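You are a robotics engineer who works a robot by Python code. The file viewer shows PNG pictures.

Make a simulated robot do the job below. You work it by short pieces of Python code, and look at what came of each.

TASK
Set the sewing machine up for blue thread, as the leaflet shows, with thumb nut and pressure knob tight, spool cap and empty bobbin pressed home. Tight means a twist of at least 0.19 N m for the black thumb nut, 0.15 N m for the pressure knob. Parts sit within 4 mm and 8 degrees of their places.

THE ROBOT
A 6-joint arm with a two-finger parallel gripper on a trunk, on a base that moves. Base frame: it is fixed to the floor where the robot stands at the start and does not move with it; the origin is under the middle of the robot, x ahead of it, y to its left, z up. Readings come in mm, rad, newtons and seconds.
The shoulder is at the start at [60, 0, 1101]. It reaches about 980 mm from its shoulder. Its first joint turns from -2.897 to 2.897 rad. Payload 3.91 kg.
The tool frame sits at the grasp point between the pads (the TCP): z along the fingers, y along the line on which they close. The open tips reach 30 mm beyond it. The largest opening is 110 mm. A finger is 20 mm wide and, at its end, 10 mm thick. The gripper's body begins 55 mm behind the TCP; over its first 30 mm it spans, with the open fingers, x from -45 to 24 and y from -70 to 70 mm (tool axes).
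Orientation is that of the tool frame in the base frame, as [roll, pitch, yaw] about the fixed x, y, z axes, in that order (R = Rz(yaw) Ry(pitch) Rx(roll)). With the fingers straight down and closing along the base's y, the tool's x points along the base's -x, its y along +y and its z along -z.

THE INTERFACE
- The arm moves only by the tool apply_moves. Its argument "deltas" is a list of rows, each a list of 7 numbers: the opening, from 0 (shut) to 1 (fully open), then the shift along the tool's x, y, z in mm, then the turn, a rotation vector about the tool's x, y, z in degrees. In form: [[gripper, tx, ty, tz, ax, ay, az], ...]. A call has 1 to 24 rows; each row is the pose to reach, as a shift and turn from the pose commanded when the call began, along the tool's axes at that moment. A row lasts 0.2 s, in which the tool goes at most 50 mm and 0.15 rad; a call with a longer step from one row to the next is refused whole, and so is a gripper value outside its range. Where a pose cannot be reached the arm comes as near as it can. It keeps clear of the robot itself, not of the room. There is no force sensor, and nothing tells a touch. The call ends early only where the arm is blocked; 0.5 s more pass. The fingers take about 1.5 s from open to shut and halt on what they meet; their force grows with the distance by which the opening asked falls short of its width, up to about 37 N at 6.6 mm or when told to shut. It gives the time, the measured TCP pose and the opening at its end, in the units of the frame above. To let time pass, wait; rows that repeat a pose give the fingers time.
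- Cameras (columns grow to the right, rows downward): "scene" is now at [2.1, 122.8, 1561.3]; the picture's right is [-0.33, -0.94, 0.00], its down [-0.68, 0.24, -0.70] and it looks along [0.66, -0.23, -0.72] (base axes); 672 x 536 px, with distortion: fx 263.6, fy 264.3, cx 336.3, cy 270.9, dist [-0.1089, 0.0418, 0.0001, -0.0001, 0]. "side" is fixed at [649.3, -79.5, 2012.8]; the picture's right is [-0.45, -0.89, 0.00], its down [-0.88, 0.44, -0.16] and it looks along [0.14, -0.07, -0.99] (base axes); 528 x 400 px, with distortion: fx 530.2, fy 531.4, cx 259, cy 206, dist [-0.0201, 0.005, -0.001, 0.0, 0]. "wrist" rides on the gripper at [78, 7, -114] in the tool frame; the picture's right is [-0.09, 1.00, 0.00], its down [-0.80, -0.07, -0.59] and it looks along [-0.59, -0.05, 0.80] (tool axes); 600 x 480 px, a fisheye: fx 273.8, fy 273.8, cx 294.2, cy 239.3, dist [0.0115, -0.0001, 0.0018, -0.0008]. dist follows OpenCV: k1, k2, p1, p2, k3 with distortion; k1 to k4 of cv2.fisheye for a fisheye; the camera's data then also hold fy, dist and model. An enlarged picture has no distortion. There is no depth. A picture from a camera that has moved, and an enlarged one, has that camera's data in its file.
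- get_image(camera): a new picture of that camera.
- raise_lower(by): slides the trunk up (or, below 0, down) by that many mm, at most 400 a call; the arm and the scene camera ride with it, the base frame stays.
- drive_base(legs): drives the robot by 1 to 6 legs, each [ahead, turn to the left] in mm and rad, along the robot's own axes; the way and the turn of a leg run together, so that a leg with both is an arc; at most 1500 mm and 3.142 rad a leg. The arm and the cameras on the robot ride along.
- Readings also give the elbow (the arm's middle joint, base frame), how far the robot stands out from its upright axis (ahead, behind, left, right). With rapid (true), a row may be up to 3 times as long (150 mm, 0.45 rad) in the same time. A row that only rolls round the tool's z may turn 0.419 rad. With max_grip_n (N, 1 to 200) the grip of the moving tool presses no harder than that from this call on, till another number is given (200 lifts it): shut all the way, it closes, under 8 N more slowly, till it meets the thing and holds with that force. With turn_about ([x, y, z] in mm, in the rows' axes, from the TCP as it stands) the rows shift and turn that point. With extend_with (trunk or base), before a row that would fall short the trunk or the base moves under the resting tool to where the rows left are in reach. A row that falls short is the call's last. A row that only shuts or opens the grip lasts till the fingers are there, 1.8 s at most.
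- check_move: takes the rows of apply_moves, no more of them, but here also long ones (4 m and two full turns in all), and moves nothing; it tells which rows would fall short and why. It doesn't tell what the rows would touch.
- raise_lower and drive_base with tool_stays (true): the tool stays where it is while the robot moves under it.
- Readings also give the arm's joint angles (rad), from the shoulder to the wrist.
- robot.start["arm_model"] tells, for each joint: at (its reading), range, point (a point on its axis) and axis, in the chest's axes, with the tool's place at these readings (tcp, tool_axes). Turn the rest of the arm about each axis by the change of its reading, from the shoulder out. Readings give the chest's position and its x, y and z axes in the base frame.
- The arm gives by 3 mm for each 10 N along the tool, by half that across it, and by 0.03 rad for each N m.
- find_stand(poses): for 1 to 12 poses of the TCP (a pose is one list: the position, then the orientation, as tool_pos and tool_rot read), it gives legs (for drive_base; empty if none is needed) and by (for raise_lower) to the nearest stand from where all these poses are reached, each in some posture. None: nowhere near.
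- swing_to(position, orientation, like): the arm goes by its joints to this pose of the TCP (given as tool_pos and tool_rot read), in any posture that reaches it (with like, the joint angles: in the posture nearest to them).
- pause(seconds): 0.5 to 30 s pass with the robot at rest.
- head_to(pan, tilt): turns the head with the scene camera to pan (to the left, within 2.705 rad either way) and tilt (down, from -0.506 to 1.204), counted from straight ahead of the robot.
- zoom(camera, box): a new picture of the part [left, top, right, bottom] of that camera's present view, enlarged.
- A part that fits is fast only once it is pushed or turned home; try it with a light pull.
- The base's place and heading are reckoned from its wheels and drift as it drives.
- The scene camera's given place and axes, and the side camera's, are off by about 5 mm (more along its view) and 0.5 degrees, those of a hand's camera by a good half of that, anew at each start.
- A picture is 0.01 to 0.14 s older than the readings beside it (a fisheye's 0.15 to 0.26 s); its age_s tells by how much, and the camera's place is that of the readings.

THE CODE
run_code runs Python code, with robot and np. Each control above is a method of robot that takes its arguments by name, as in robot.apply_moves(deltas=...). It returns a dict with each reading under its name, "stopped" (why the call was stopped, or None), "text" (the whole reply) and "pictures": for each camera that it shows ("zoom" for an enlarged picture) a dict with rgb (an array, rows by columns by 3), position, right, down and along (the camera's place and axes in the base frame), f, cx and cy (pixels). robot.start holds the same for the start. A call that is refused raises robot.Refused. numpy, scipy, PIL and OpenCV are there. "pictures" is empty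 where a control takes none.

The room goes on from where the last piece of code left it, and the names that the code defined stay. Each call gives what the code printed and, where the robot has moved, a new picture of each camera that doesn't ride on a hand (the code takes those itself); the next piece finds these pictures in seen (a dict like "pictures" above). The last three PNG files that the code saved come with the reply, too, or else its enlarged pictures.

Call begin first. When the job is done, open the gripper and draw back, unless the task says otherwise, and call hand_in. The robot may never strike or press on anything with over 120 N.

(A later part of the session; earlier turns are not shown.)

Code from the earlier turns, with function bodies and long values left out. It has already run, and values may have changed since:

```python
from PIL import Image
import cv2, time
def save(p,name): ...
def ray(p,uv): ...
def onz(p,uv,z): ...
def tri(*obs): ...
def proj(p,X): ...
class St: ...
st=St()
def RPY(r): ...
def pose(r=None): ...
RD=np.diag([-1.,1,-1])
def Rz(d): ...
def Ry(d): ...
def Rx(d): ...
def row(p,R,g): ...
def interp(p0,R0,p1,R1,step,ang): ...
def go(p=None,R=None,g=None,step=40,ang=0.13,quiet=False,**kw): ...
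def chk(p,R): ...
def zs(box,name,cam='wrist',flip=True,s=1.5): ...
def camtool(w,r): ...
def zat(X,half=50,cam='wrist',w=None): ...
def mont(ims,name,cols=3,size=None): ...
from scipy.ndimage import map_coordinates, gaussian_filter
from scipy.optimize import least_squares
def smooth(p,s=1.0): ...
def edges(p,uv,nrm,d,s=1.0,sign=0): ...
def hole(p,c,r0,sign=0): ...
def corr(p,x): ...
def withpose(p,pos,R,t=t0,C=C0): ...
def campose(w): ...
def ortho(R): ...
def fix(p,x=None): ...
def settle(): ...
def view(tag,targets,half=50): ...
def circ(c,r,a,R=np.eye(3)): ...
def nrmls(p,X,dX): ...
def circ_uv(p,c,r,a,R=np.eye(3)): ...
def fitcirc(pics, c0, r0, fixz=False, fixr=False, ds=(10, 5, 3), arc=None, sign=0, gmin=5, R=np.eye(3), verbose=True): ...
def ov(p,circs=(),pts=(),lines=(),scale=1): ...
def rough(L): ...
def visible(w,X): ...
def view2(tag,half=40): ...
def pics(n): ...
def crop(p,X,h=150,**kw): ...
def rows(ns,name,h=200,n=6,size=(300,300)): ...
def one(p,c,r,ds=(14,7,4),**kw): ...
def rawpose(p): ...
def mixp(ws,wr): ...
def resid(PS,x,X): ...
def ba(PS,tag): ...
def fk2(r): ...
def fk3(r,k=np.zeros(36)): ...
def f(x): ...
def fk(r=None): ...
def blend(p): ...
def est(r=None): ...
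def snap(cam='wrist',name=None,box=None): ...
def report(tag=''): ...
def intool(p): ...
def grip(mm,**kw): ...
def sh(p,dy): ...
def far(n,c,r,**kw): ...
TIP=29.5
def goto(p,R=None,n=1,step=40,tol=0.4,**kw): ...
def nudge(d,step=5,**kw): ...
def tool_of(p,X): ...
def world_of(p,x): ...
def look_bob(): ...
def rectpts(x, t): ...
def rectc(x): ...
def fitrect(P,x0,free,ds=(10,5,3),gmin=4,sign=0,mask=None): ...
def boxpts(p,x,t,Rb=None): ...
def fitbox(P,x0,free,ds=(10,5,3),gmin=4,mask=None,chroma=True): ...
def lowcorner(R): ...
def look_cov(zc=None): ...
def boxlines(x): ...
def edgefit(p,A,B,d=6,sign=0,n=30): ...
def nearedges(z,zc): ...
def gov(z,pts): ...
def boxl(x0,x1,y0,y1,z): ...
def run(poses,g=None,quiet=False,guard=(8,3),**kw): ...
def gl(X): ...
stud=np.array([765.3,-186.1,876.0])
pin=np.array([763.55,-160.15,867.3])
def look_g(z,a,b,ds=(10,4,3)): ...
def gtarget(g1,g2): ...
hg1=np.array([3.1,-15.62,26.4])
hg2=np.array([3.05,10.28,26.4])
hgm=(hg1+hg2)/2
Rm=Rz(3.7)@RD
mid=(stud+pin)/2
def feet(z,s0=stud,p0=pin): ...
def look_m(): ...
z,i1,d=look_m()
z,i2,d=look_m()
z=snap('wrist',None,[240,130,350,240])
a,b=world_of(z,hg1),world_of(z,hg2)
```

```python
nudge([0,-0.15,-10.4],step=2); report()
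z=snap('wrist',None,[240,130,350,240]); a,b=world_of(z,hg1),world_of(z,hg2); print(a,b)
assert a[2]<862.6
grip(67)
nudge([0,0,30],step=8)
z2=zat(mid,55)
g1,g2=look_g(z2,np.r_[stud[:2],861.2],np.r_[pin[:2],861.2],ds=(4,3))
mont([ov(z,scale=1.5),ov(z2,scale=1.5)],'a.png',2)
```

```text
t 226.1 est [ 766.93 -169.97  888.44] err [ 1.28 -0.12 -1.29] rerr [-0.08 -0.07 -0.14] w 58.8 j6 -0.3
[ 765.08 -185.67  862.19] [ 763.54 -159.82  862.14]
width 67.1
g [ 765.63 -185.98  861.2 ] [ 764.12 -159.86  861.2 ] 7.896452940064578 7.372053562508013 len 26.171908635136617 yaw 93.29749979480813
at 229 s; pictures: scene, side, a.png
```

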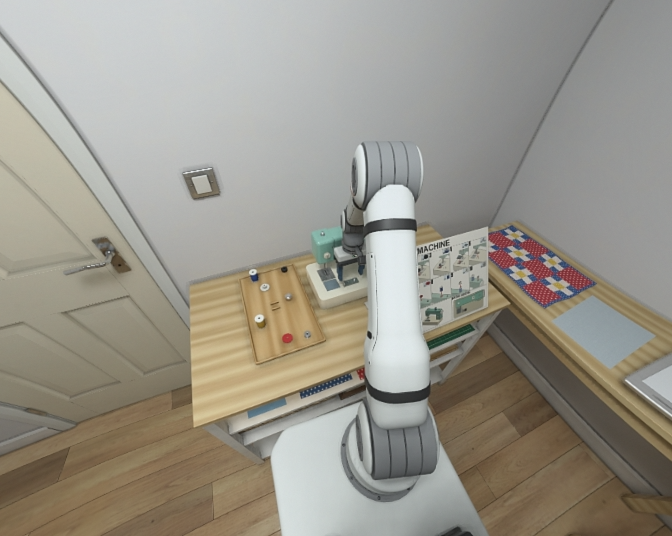

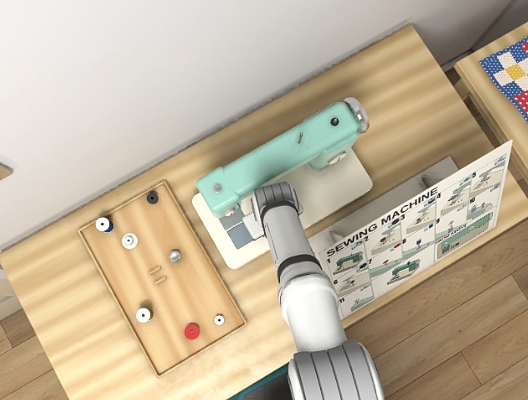

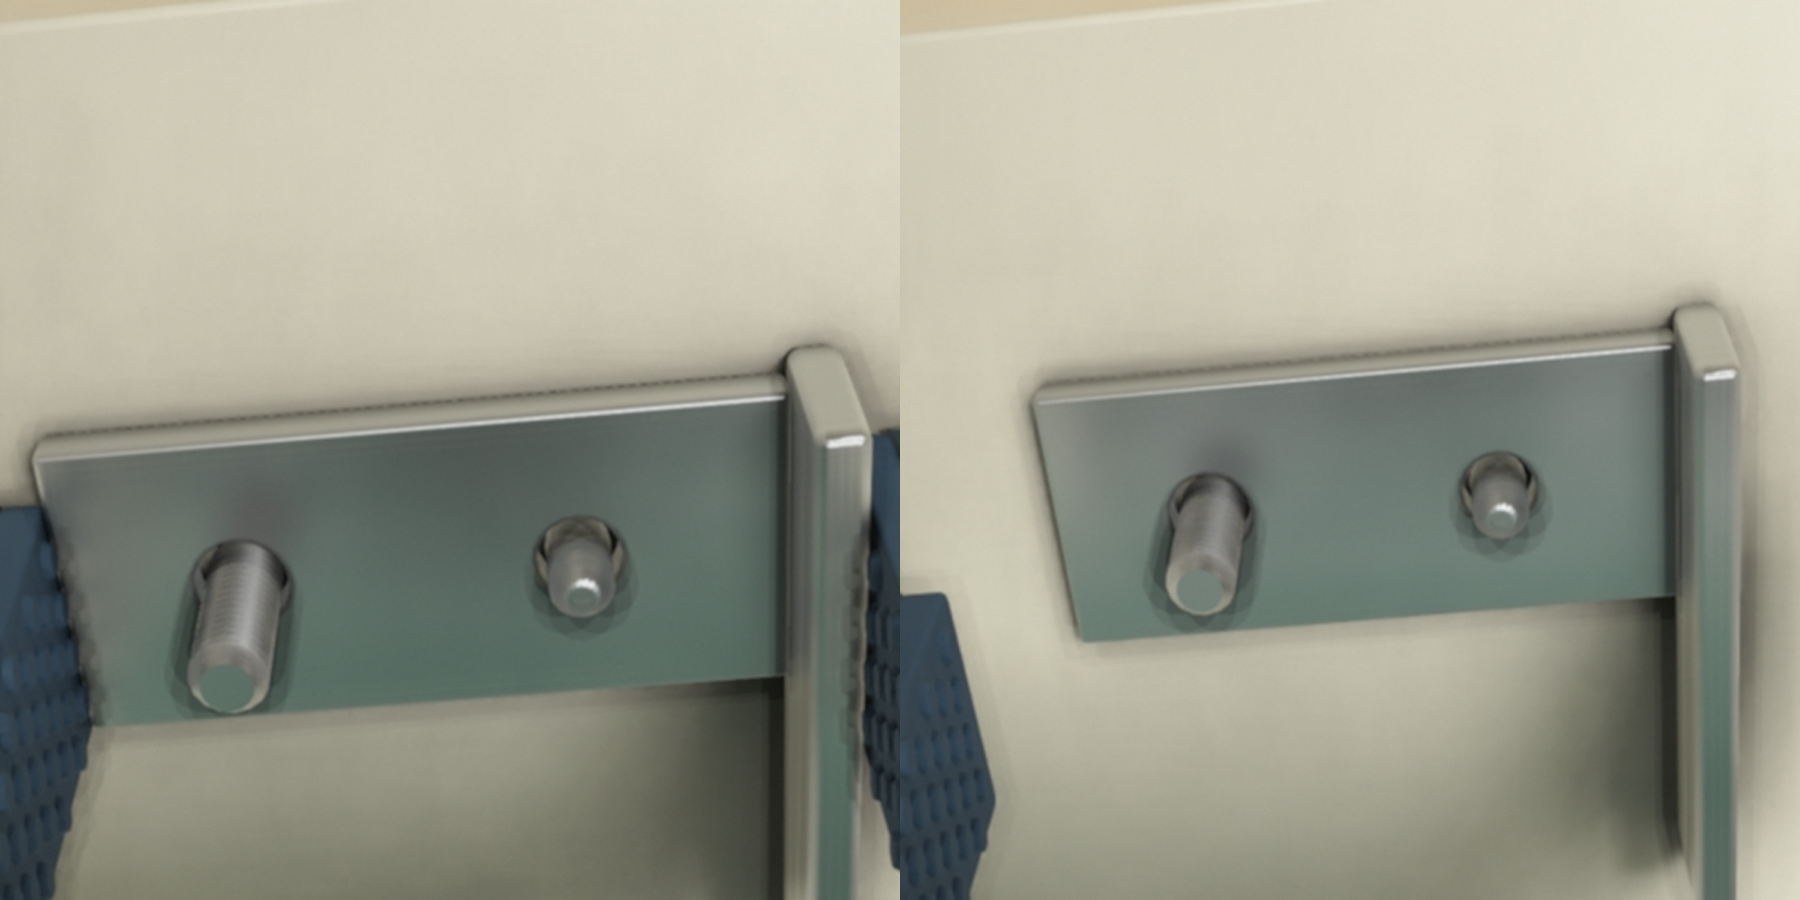

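```python
nut=np.array([945.4,43.05,819.2])
go([745,-150,965],quiet=True,step=25)
go([740,30,980],Rz(0)@RD,quiet=True)
grip(36)
go([900,60,930],Rz(-10)@RD,quiet=True)
Rg=Rz(-10)@RD
goto(nut+[0,0,25]-Rg@[0,0.2,TIP-6],Rg,step=20,n=0)
def polypts(x,N,a):
    # x: cx,cy,z,apothem,phase(deg of a flat's normal)
    ph=np.radians(x[4]); w=2*np.pi/N; k=np.round((a-ph)/w); da=a-ph-k*w; r=x[3]/np.cos(da)
    X=np.array(x[:3])+np.stack([r*np.cos(a),r*np.sin(a),0*a],1); an=ph+k*w
    return X,np.stack([-np.sin(an),np.cos(an),0*an],1)
def fitpoly(p,c,ap,N=12,arcs=((180,105),),free=(0,1,3,4),ph=None,d=5,sign=0,verbose=True):
    v=p['position']-c; a0=np.arctan2(v[1],v[0]); a=np.concatenate([a0+np.radians(A+np.linspace(-B,B,int(B*1.2))) for A,B in arcs])
    uv,n=circ_uv(p,c,ap*1.012,a); E,g,o=edges(p,uv,n,d,sign=sign)
    P=np.array([onz(p,e,c[2]) for e in E])[g>4]; best=None; free=list(free)
    for p0 in ([ph] if ph is not None else np.arange(0,360/N,360/N/4)):
        x=np.r_[c,ap,p0]
        def f(y):
            z=x.copy(); z[free]=y; q=P[:,:2]-z[:2]; an=np.arctan2(q[:,1],q[:,0]); w=2*np.pi/N; da=(an-np.radians(z[4])+w/2)%w-w/2
            return np.linalg.norm(q,axis=1)*np.cos(da)-z[3]
        s=least_squares(f,x[free],loss='cauchy',f_scale=0.06)
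        if best is None or s.cost<best[0]: x[free]=s.x; best=(s.cost,x.copy(),np.median(abs(s.fun)))
    x=best[1]; x[4]%=360/N
    if verbose: print('poly',x,'res',round(best[2],3))
    return x
def polyv(x,N=12):
    a=np.radians(x[4]+180/N)+np.arange(N)*2*np.pi/N; return np.array(x[:3])+x[3]/np.cos(np.pi/N)*np.stack([np.cos(a),np.sin(a),0*a],1)
z=zat(nut,45); c1,r1=fitcirc([z],nut,3.3,fixz=True,sign=1,ds=(12,5,3))
x=fitpoly(z,c1,12.55)
Image.fromarray(ov(z,[(c1,r1)],polyv(x),scale=1.5)).save('a.png'); snap('wrist','b.png')
```

```text
width 40.2
goto err [ 0.29 -0.25  0.63] rerr [ 0.15 -0.08 -0.13] j6 0.291
circ [945.43  43.02 819.2 ] d 6.72 res [0.1] n [90]
poly [945.28  43.05 819.2   12.56  16.02] res 0.032
at 237 s; pictures: scene, side, a.png, b.png
```

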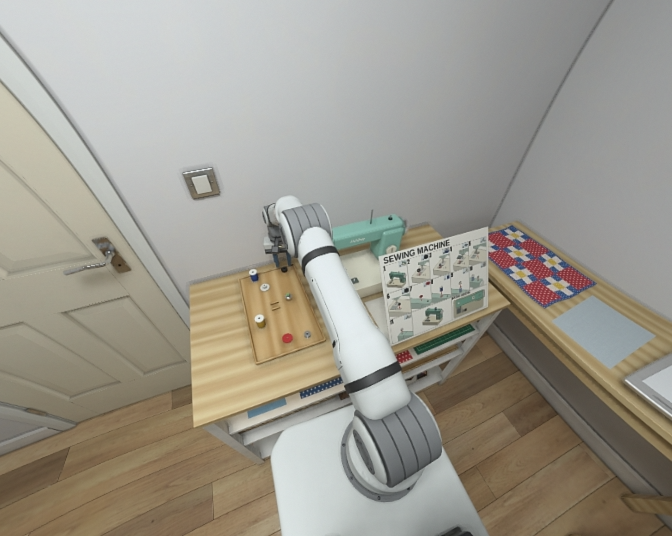

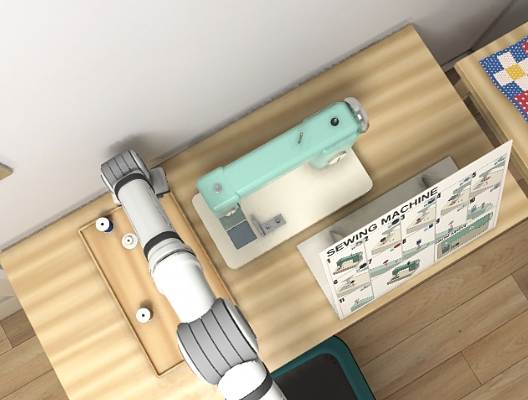

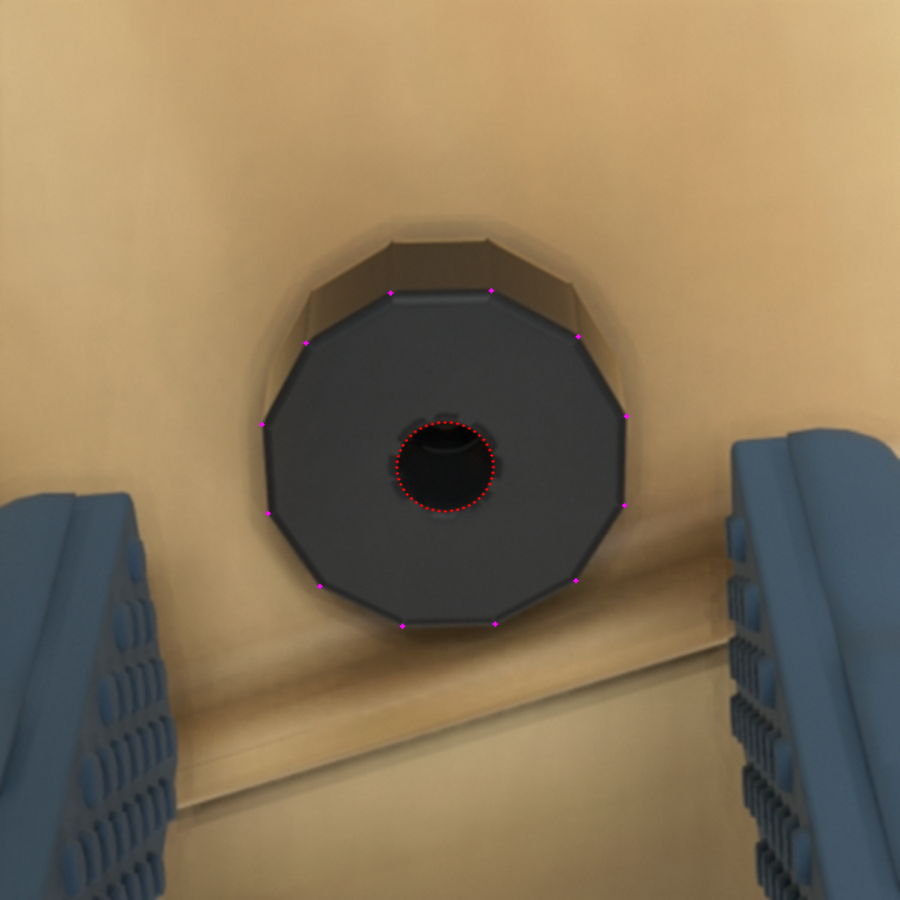

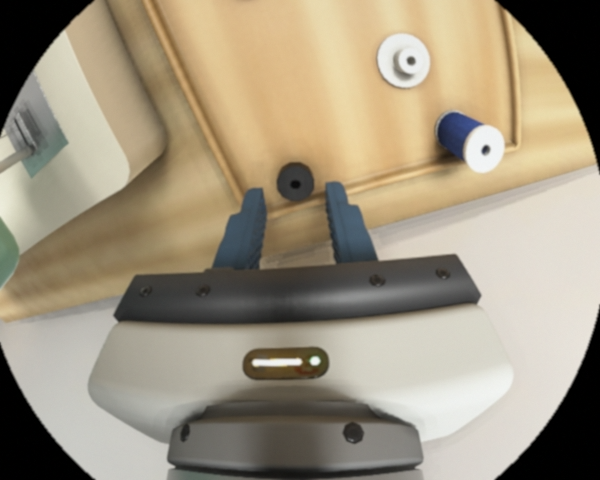

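```python
def grip(mm,quiet=False,**kw):
    r=run([(st.p,st.R)],g=min(1,max(0,mm/110)),quiet=True,**kw); w0=st.r['width']
    for i in range(4):
        settle()
        if abs(st.r['width']-w0)<0.35 and (mm==0 or abs(st.r['width']-mm)<1.5 or i>1): break
        w0=st.r['width']
    if not quiet: print('width',st.r['width'])
Rg=Rz(-14)@RD; gp=np.array([0,0.15,TIP-6])
d=x[:3]-world_of(z,gp); go(st.p+d+[0,0,3],Rg,step=6,quiet=True); settle()
for it in range(3):
    z0=zat(nut,45); c1,r1=fitcirc([z0],nut,3.3,fixz=True,sign=1,ds=(12,5,3),verbose=False); x=fitpoly(z0,c1,12.55,ph=16)
    d=x[:3]-world_of(z0,gp); print(d)
    if np.linalg.norm(d[:2])<0.45 and abs(d[2])<0.6: break
    nudge(d*[0.7,0.7,1])
grip(0,max_grip_n=25)
z1=zat(nut,45); c1,r1=fitcirc([z1],nut,3.3,fixz=True,sign=1,ds=(12,5,3)); x=fitpoly(z1,c1,12.55,arcs=((180,60),),ph=16); hn=tool_of(z1,x[:3]); print(hn,tool_of(z1,c1))
nudge([0,0,30],step=8)
z2=zat(nut+[0,0,30],45); c2,r2=fitcirc([z2],world_of(z2,hn),3.3,fixz=True,sign=1,ds=(8,4,3)); print(tool_of(z2,c2),st.r['width'])
mont([z0['rgb'],z1['rgb'],z2['rgb']],'a.png')
```

```text
poly [945.61  43.1  819.2   12.59  16.29] res 0.043
[ 0.35  0.65 -2.74]
poly [944.87  42.77 819.2   12.55  16.18] res 0.042
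[-0.49 -0.32  0.1 ]
poly [945.42  43.22 819.2   12.53  16.23] res 0.037
[0.46 0.35 0.58]
width 24.9
circ [945.02  42.9  819.2 ] d 6.68 res [0.12] n [90]
poly [944.44  43.09 819.2   12.77  16.21] res 0.032
[ 0.69  0.29 23.24] [ 0.09  0.25 23.24]
circ [945.05  43.08 850.35] d 7.49 res [0.72] n [81]
[ 0.47  0.25 23.24] 24.9
at 245 s; pictures: scene, side, a.png
```

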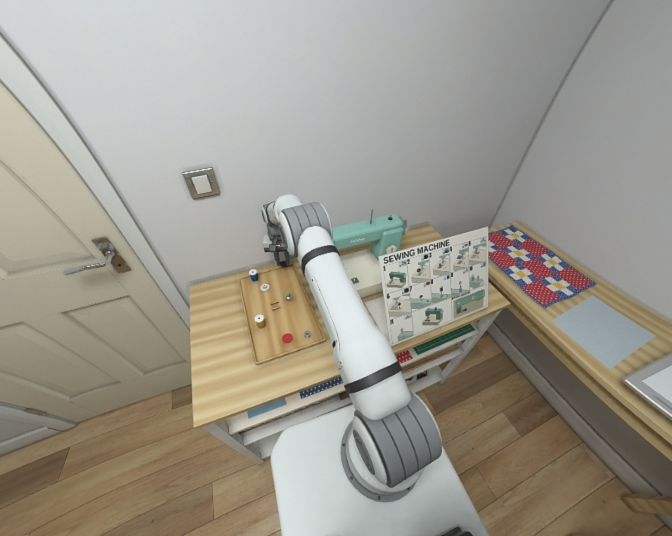

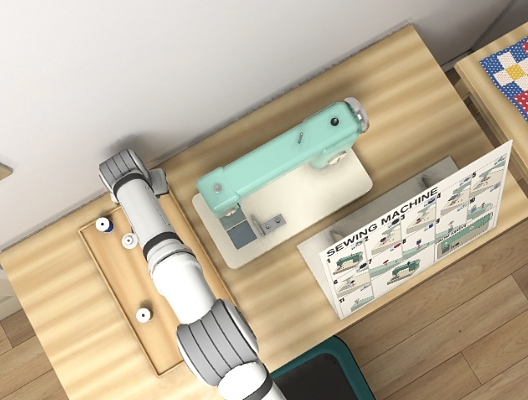

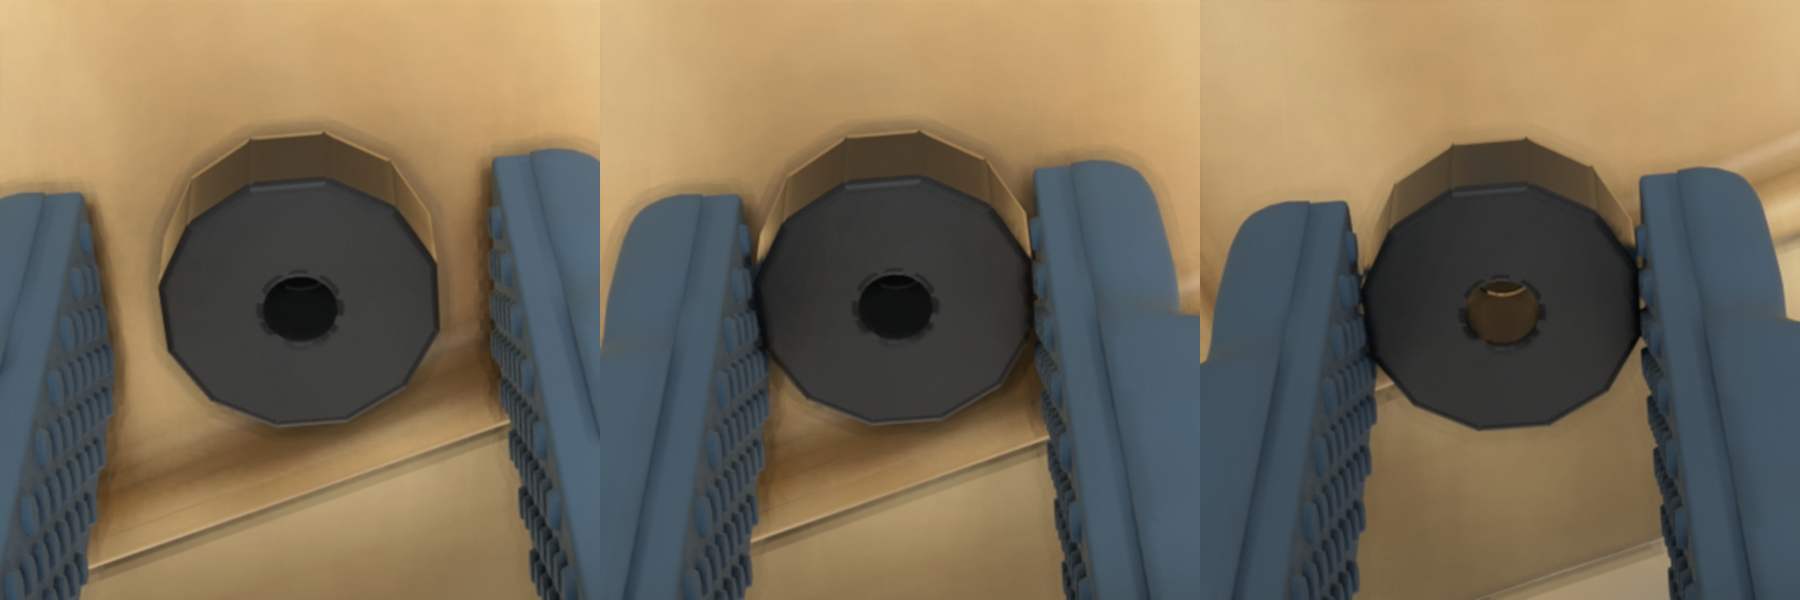

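```python
hn=np.array([0.2,0.25,23.3])
nb,_=fitcirc([z2],world_of(z2,hn)-[0,0,12],12.75,fixr=True,arc=(0,60),ds=(8,4,3)); print(tool_of(z2,nb))
go([900,50,960],quiet=True,step=30)
go([735,20,980],Rz(4)@RD,quiet=True,step=35)
go([735,-165,965],quiet=True,step=30)
goto(stud+[0,0,13+34]-st.R@hn,step=15,n=0)
def look_s():
    z=snap('wrist',None,[240,120,360,240]); a=world_of(z,hn)
    s,_=fitcirc([z],stud,1.95,fixz=True,fixr=True,ds=(12,6,3)); 
    h,_=fitcirc([z],np.r_[stud[:2],861.2],3.9,fixz=True,fixr=True,arc=(0,100),ds=(10,5,3)); 
    pt,_=fitcirc([z],pin+[0.4,0,0],1.1,fixz=True,fixr=True,ds=(6,4,2));
    print('off',s-a,h-a)
    return z,ov(z,[(s,2),(h,3.9),(pt,1.1),(a,3.3)],scale=1.7),s-a
z,i1,d=look_s(); zs0=z
Image.fromarray(i1).save('a.png')
```

```text
circ [947.3   42.24 836.53] d 25.5 res [0.54] n [30]
[-1.92 -0.02 37.06]
goto err [-0.9  -0.4   1.31] rerr [ 0.15 -0.03  0.14] j6 -0.347
circ [ 766.05 -185.48  876.  ] d 3.9 res [1.65] n [90]
circ [ 765.17 -185.84  861.2 ] d 7.8 res [0.24] n [50]
circ [ 763.49 -159.69  867.3 ] d 2.2 res [0.65] n [90]
off [  1.8    1.13 -48.36] [  0.93   0.77 -63.16]
at 251 s; pictures: scene, side, a.png
```

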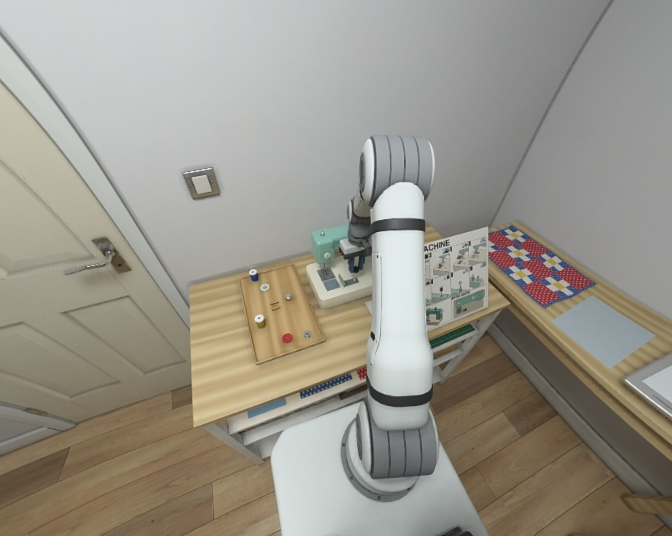

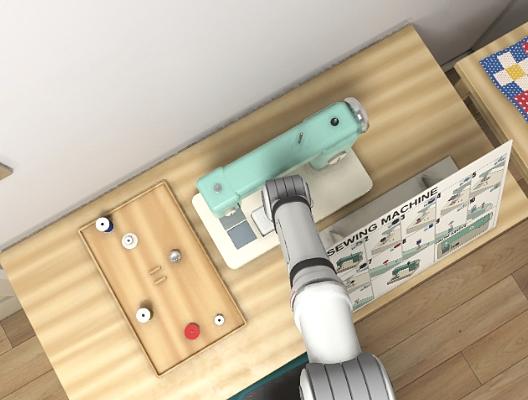

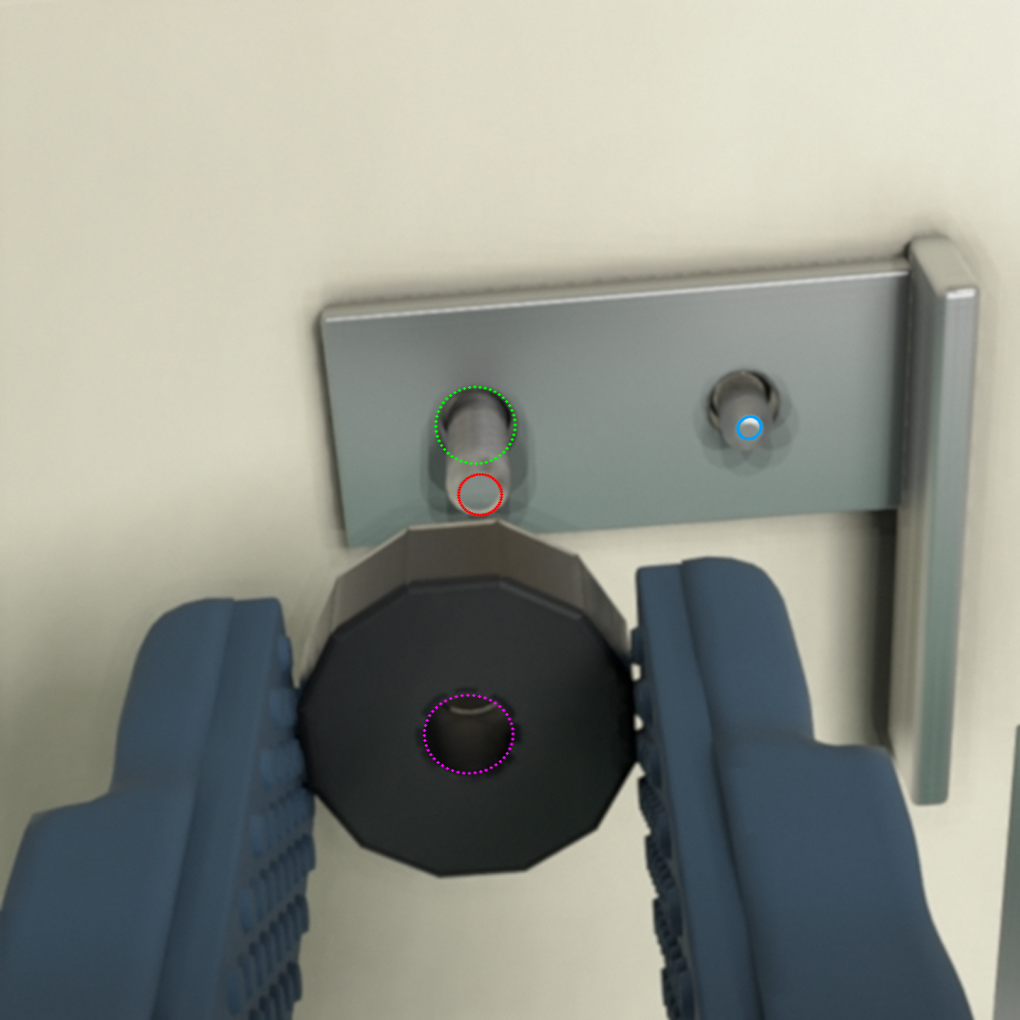

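```python
Rmm=Rz(3.8); S0=np.array([765.3,-185.8,861.2])
def plate(z,c=S0,show=None,d=8):
    # returns offsets (machine x of the near lower edge, machine y of the end edge, machine y of fence outer top edge)
    out=[];EE=[]
    for A,B,ax in [([-12,-10,-3.2],[-12,30,-3.2],0),([-10,-13.5,0],[-3,-13.5,0],1)]:
        X,E=edgefit(z,c+Rmm@A,c+Rmm@B,d); L=(X-S0)@Rmm; out.append((np.median(L[:,ax]),np.std(L[:,ax]))); EE.append(E)
    return np.array(out),EE
o0,EE=plate(zs0); print(o0)
def rect_view(z,c,zz,h=45,s=10):
    g=np.arange(-h,h,1/s); A,B=np.meshgrid(g,g,indexing='ij')
    X=np.r_[c[:2],zz]+A[...,None]*Rmm[:,0]+B[...,None]*Rmm[:,1]
    uv=proj(z,X.reshape(-1,3)).reshape(len(g),len(g),2).astype(np.float32)
    return cv2.remap(z['rgb'],uv[...,0],uv[...,1],cv2.INTER_CUBIC)
a=world_of(zs0,hn); d=S0-a
nudge([d[0]*0.8,d[1]*0.8,876+13.5+4-a[2]],step=6)
go(R=Rz(32)@RD,ang=0.08,quiet=True); settle(); report()
z=snap('wrist',None,[225,110,375,260]); a=world_of(z,hn); print(a)
o1,EE=plate(z); print(o1)
ims=[]
for q in (zs0,z):
    im=rect_view(q,S0,861.2); cv2.line(im,(450,0),(450,900),(255,0,0),1); cv2.line(im,(0,450),(900,450),(255,0,0),1); cv2.line(im,(315,0),(315,900),(0,255,0),1); cv2.line(im,(0,330),(900,330),(0,255,0),1); ims.append(im)
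mont(ims,'a.png',2)
zz=zat(st.p+[0,0,80],70,'side'); save(zz,'b.png')
```

```text
[[-10.83   0.42]
 [-14.68   0.01]]
 t 255.7 est [ 765.9  -184.25  915.73] err [ 0.95  1.79 -1.44] rerr [ 0.18 -0.05  0.01] w 24.9 j6 -0.831
[ 765.62 -184.41  892.5 ]
[[-11.25   0.05]
 [-13.9    0.01]]
at 256 s; pictures: scene, side, a.png, b.png
```

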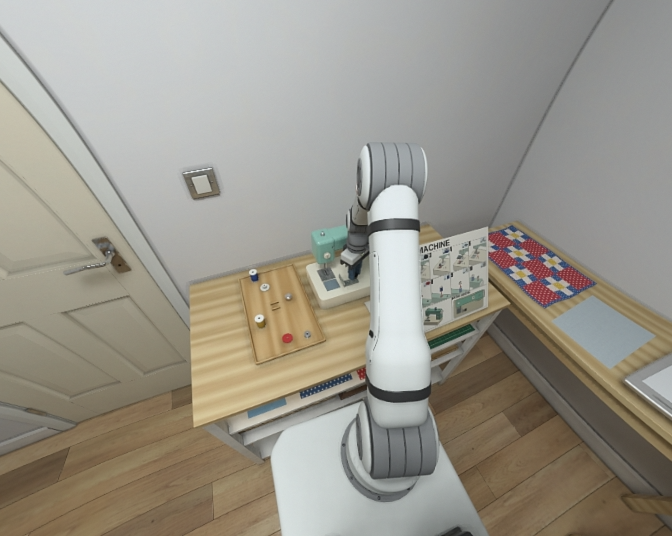

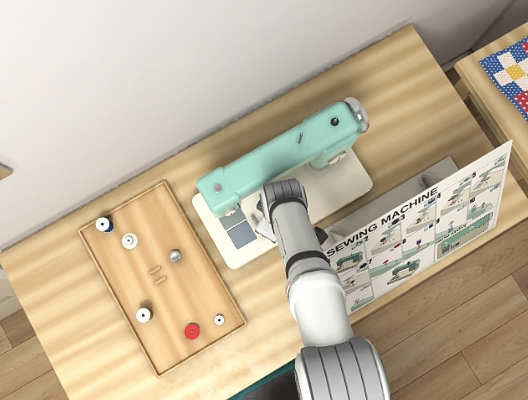

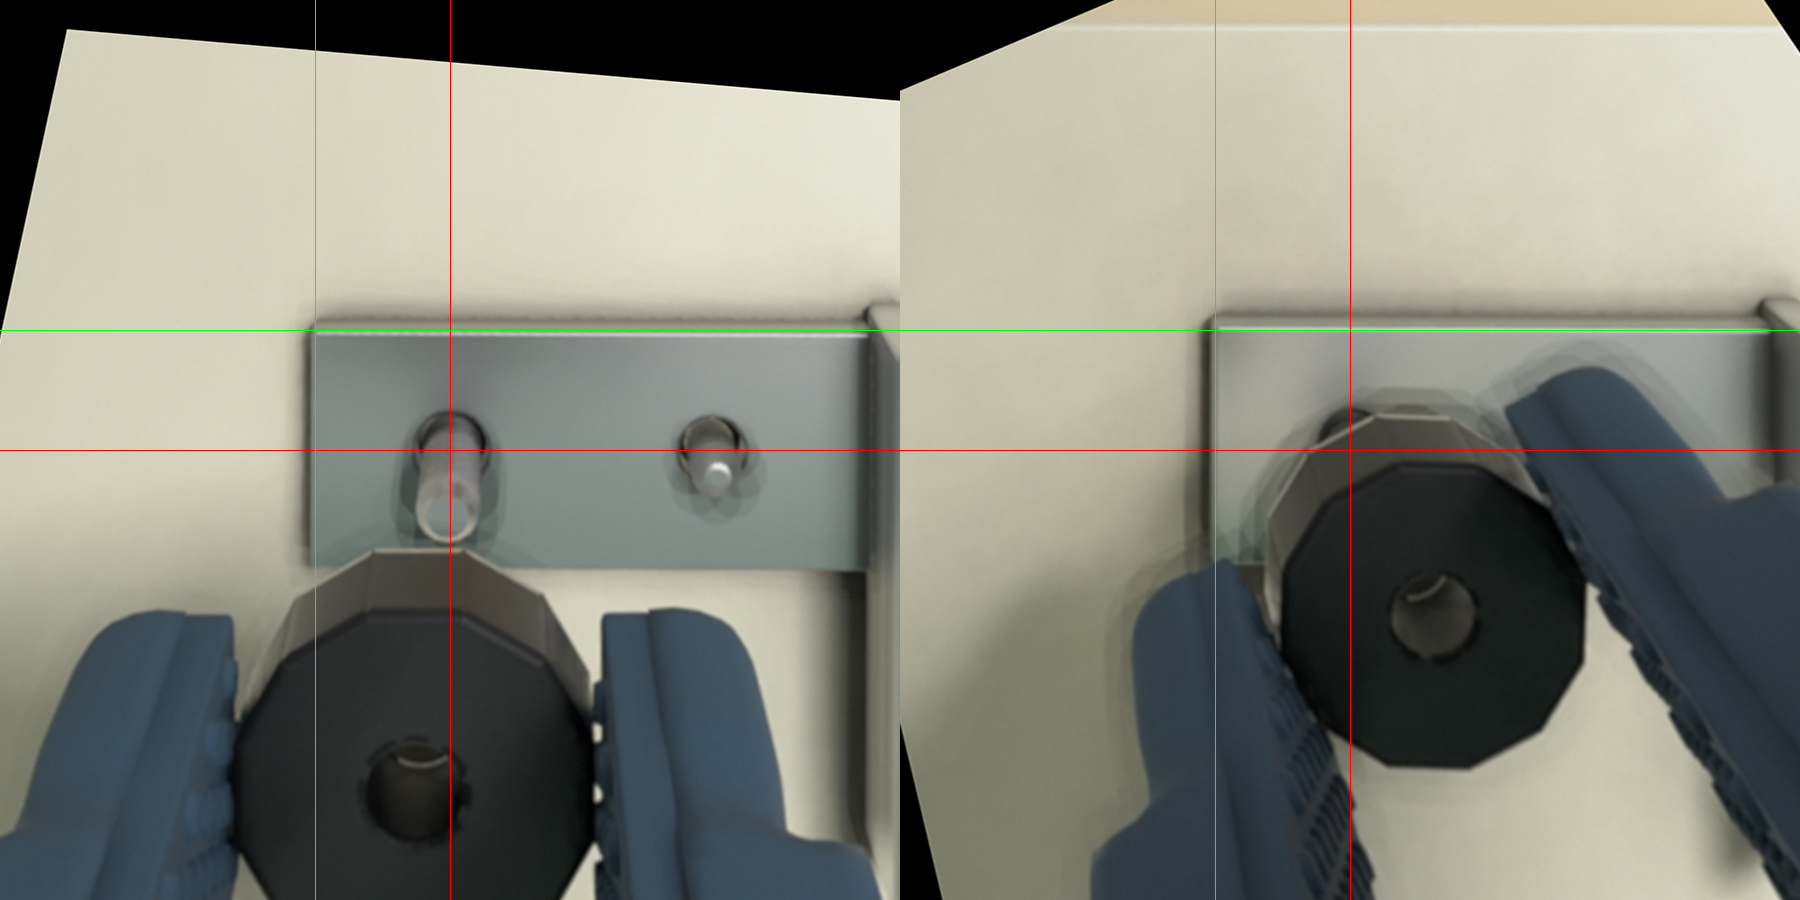

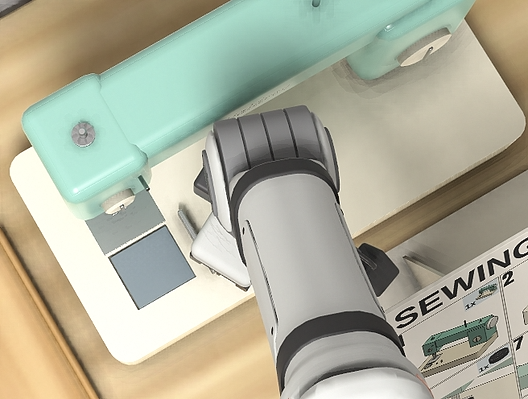

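```python
def hl(z):
    im=rect_view(z,S0,861.2,h=25).astype(float).mean(2); im=gaussian_filter(im,0.8)
    prof=np.median(im[110:155,130:230],axis=1); prof=prof-gaussian_filter(prof,4); i=prof[4:-4].argmax()+4
    w=np.maximum(prof[i-2:i+3],0); r=110+(w*np.arange(i-2,i+3)).sum()/w.sum()
    k=int(round(r)); line=im[k,95:140]-im[k+6,95:140]*0; g=np.gradient(gaussian_filter(im[k-1:k+2,95:140].mean(0),1)); j=g.argmax()
    w=np.maximum(g[max(j-2,0):j+3],0); c=95+(w*np.arange(max(j-2,0),min(j+3,45))).sum()/w.sum()
    return np.array([r/10-25,c/10-25])
h0=hl(zs0); print(h0,hl(z))
def look_n(show=False):
    z=snap('wrist',None,[225,110,375,260]); a=world_of(z,hn); e=hl(z)-h0; s=S0+Rmm@np.r_[e,0]
    print('scene shift',e,'nut top',a,'stud-nut',(s-a)[:2],'cmd',st.p); return z,s-a,e
nudge([-0.6,-0.8,-1.5]); z,d,e=look_n()
if np.linalg.norm(d[:2])>0.5: nudge([d[0]*.7,d[1]*.7,0]); z,d,e=look_n()
save(z,'a.png')
```

```text
[-11.72 -13.79] [-12.12 -13.9 ]
scene shift [-0.35 -0.12] nut top [ 765.49 -185.45  891.44] stud-nut [-0.53 -0.5 ] cmd [ 764.35 -186.84  915.67]
scene shift [ 0.12 -0.2 ] nut top [ 765.83 -186.38  891.1 ] stud-nut [-0.39  0.39] cmd [ 763.98 -187.19  915.67]
at 258 s; pictures: scene, side, a.png
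```

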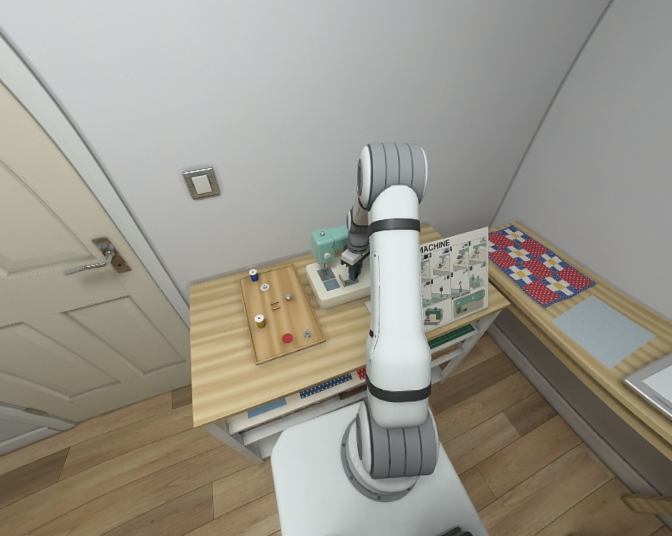

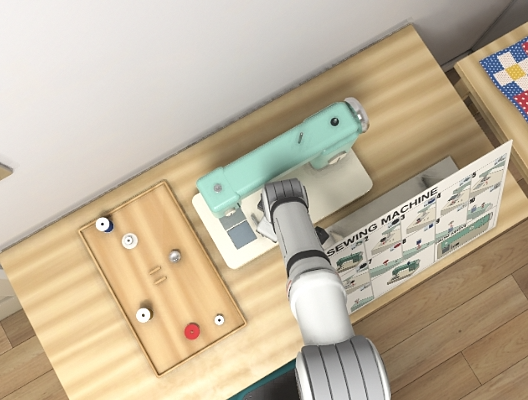

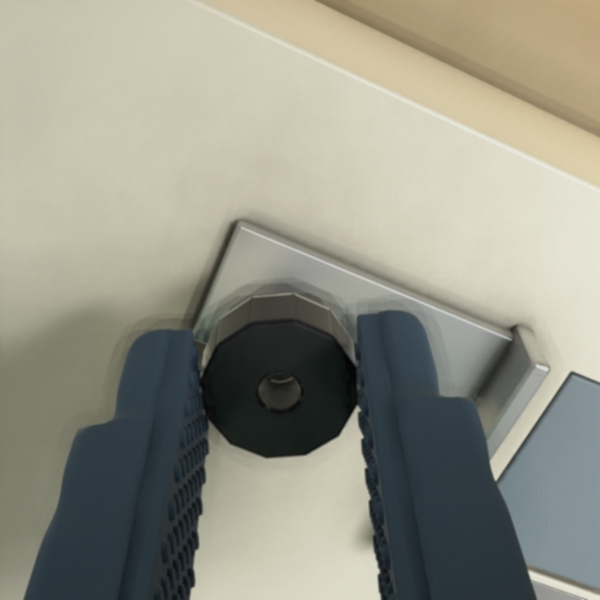

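```python
NB=[250,140,340,230]
ims=[]; nudge([-0.15,0.1,0])
for i in range(8):
    nudge([0,0,-2],step=2); z=snap('wrist',None,NB); a=world_of(z,hn); lag=z['fk'][0][2]-st.p[2]
    print(i,'nut top',a,'lag',round(lag,2),'hl',hl(z)-h0); ims.append(z['rgb'])
    if lag>0.3: break
mont(ims,'a.png',4,(450,450))
```

```text
0 nut top [ 765.06 -186.1   889.  ] lag -1.37 hl [-0.22 -0.21]
1 nut top [ 764.67 -185.9   887.44] lag -0.93 hl [-0.12 -0.11]
2 nut top [ 764.58 -186.14  885.3 ] lag -1.07 hl [-0.45 -0.38]
3 nut top [ 764.34 -185.81  883.19] lag -1.18 hl [-0.17 -0.39]
4 nut top [ 764.28 -186.27  880.41] lag -1.96 hl [-0.96 -0.61]
5 nut top [ 764.45 -186.15  880.41] lag 0.04 hl [-0.78 -0.51]
6 nut top [ 764.93 -186.3   880.21] lag 1.84 hl [-0.4 -0.7]
at 266 s; pictures: scene, side, a.png
```

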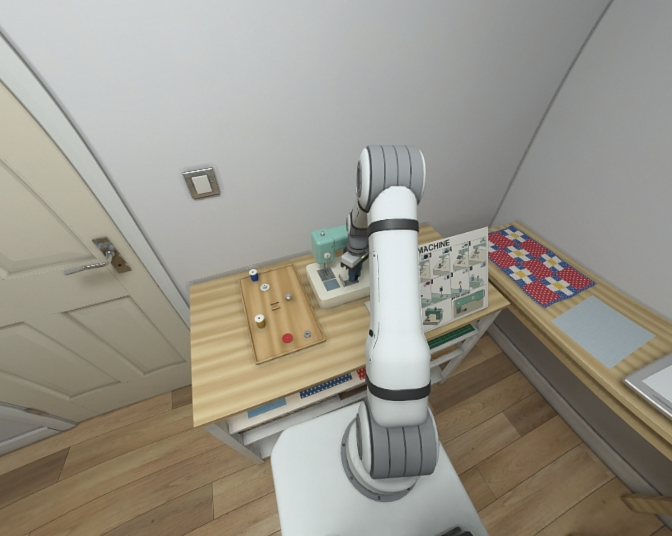

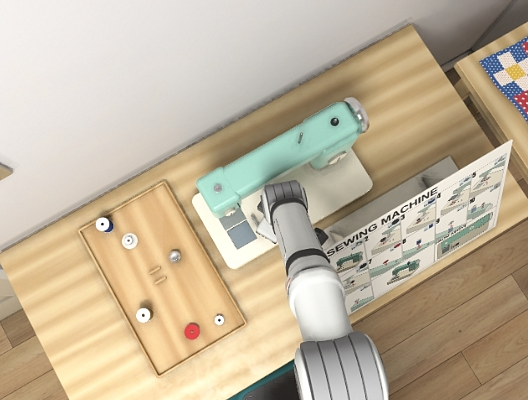

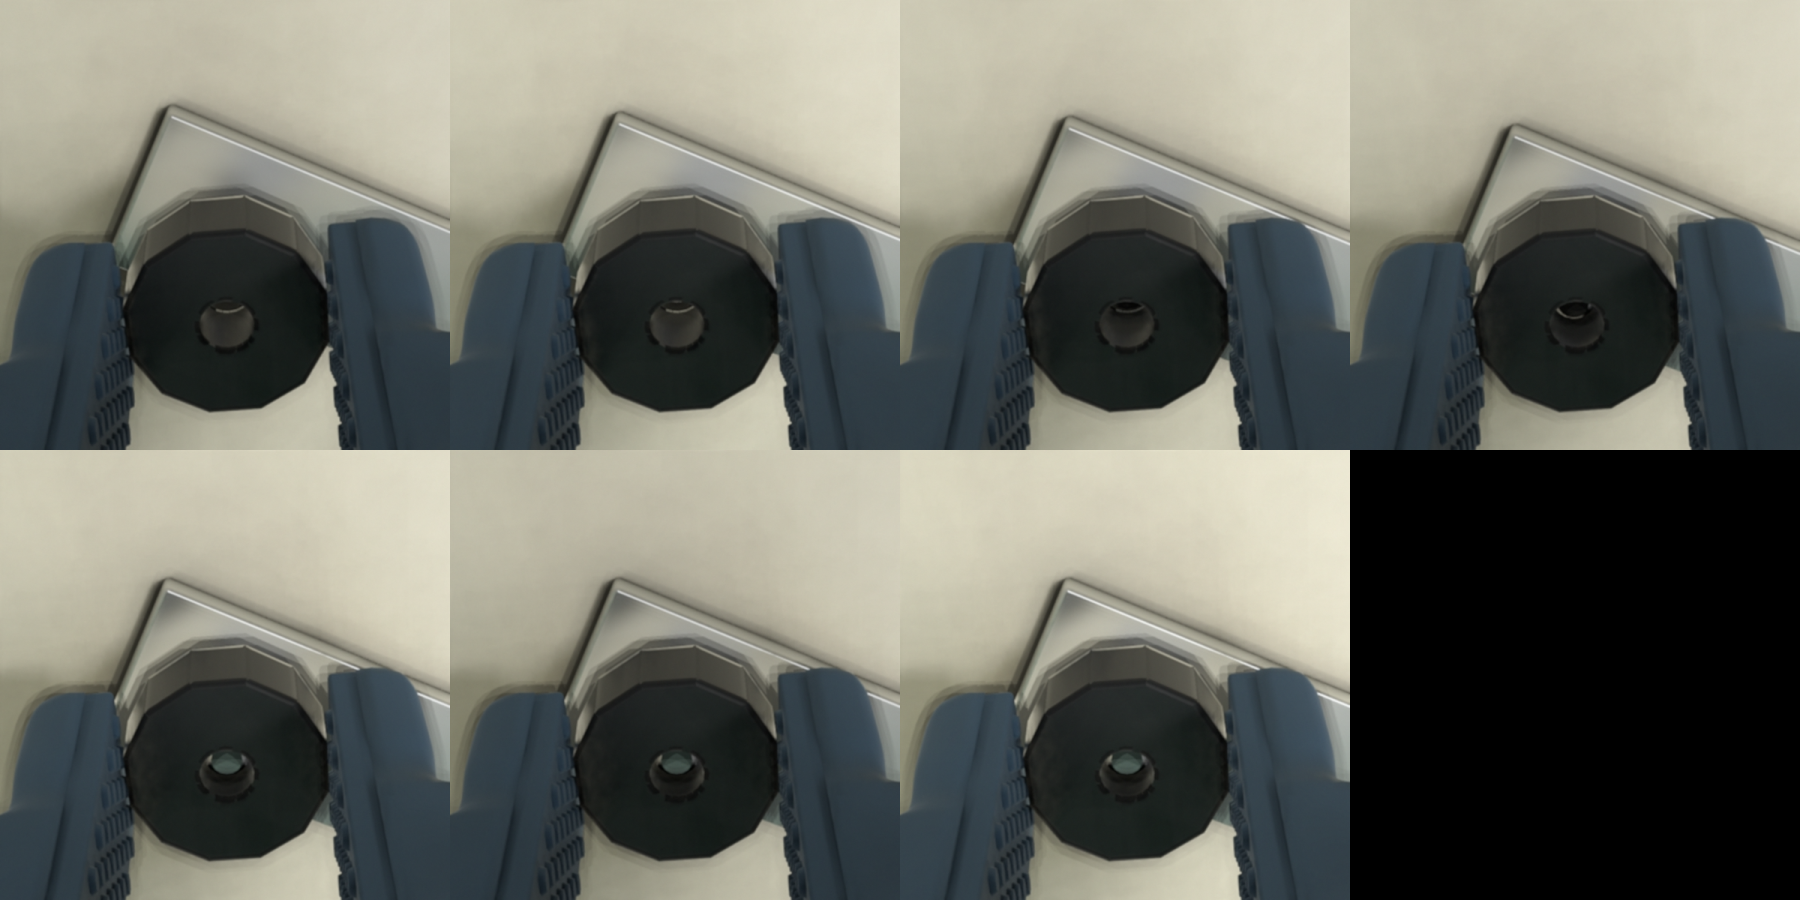

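```python
nudge([0,0,1.5])
def yaw_of(R): 
    v=R[:,1]; return np.degrees(np.arctan2(v[1],v[0]))-90
def turn(to,dz=0,ang=0.13):
    y0=yaw_of(st.R); n=max(1,int(np.ceil(abs(np.radians(to-y0))/ang)))
    run([(st.p+[0,0,dz*i/n],Rz((to-y0)*i/n)@st.R) for i in range(1,n+1)],quiet=True); settle()
def nutstate(tag=''):
    z=snap('wrist',None,NB); a=world_of(z,hn); p,R=z['fk']
    print(tag,'grip pt',a,'lag',p-st.p,'yaw',round(yaw_of(R),2),'yawlag',round(yaw_of(R)-yaw_of(st.R),2),'w',st.r['width']); return z
ims=[nutstate()['rgb']]
turn(2,-0.2); ims.append(nutstate()['rgb'])
turn(-28,-0.2); ims.append(nutstate()['rgb'])
mont(ims,'a.png',3)
zz=zat(st.p+[0,0,80],70,'side'); save(zz,'b.png')
```

```text
grip pt [ 764.92 -186.29  880.21] lag [1.35 0.62 0.34] yaw 31.93 yawlag -0.07 w 24.9
 grip pt [ 765.09 -186.11  880.44] lag [1.36 0.74 0.78] yaw 2.0 yawlag -0.0 w 24.9
 grip pt [ 764.97 -186.26  880.13] lag [1.15 0.5  0.66] yaw -27.91 yawlag 0.09 w 24.9
at 270 s; pictures: scene, side, a.png, b.png
```

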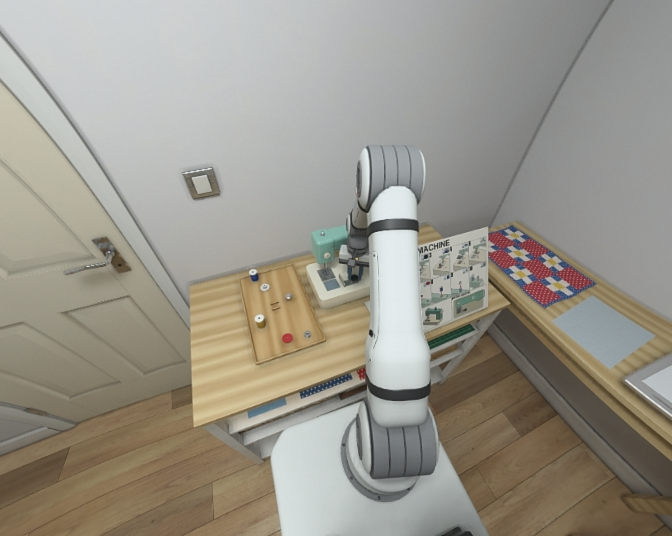

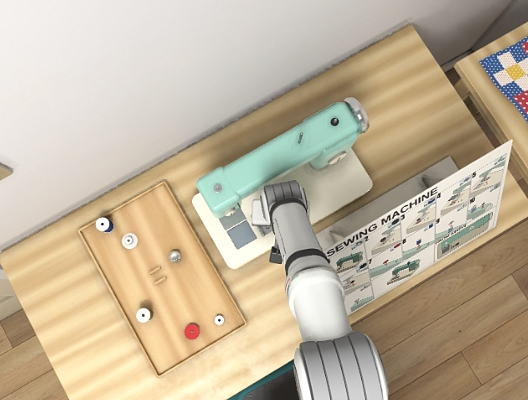

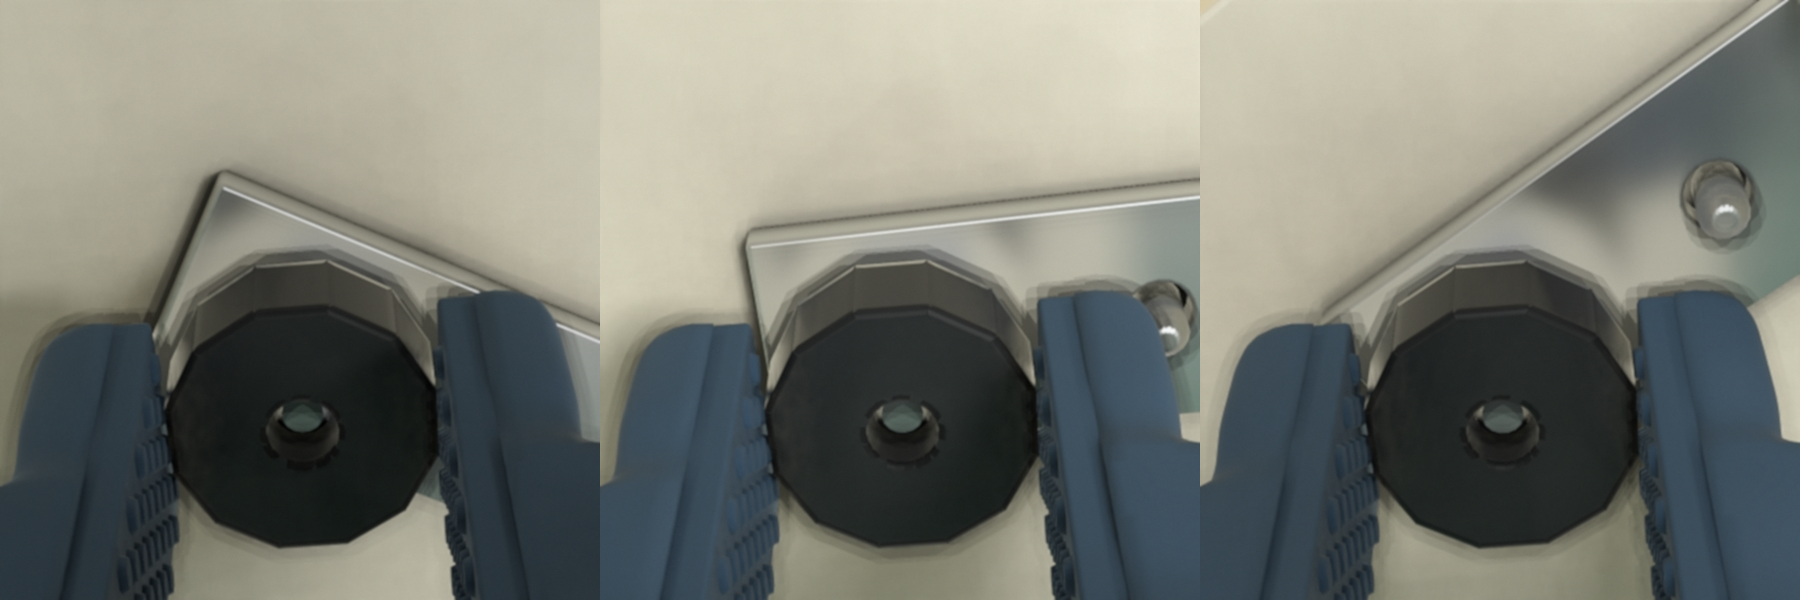

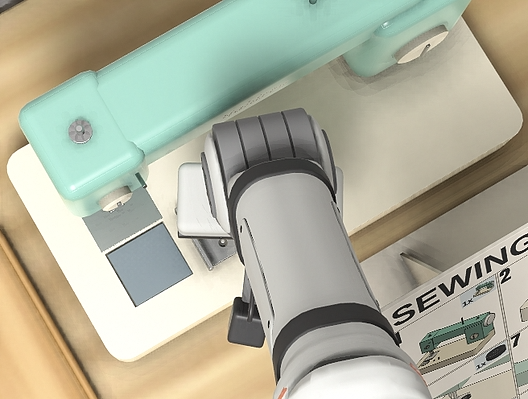

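```python
def nutfit(z,c0):
    # free depth from the known size
    x=fitpoly(z,np.array(c0,float),12.56,arcs=((180,75),(0,40)),d=8,verbose=False)
    k=12.56/x[3]; c=z['position']+(x[:3]-z['position'])*k
    h,r=fitcirc([z],x[:3],3.35,fixz=True,ds=(5,3),verbose=False)
    return x,c
def studdepth(z,c):
    # far edge of the stud's flat top, seen through the hole
    v=z['position']-c; v[2]=0; v/=np.linalg.norm(v)
    zs=np.arange(-7,4,0.05); X=c-v*1.95+zs[:,None]*np.array([0,0,1.]); uv=proj(z,X); im=smooth(z,0.8)
    b=map_coordinates(im[...,1],[uv[:,1],uv[:,0]],order=1); g=-(b[8:]-b[:-8]); return zs[4+g.argmax()]
z=snap('wrist',None,NB); a=world_of(z,hn); print('depth',studdepth(z,a))
nudge([0,0,1.5]); grip(33)
z1=nutstate('open')
turn(32)
z2=nutstate('back')
for q in (z1,z2):
    x,c=nutfit(q,world_of(q,hn)); print(x,c,tool_of(q,c),studdepth(q,x[:3]))
mont([z1['rgb'],ov(z2,pts=polyv(x))],'a.png',2)
```

```text
depth -3.650000000000012
width 33.1
open grip pt [ 765.43 -185.87  880.7 ] lag [ 1.6   0.92 -0.27] yaw -27.91 yawlag 0.09 w 33.1
back grip pt [ 764.4  -185.99  880.3 ] lag [ 0.86  0.94 -0.67] yaw 31.91 yawlag -0.09 w 33.1
[ 765.26 -185.83  880.7    12.58    1.84] [ 765.16 -185.76  880.9 ] [ 0.48  0.22 23.1 ] -3.350000000000013
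[ 765.09 -185.75  880.3    12.6     1.72] [ 764.85 -185.88  880.79] [-0.23  0.11 22.81] -3.2000000000000135
at 275 s; pictures: scene, side, a.png
```

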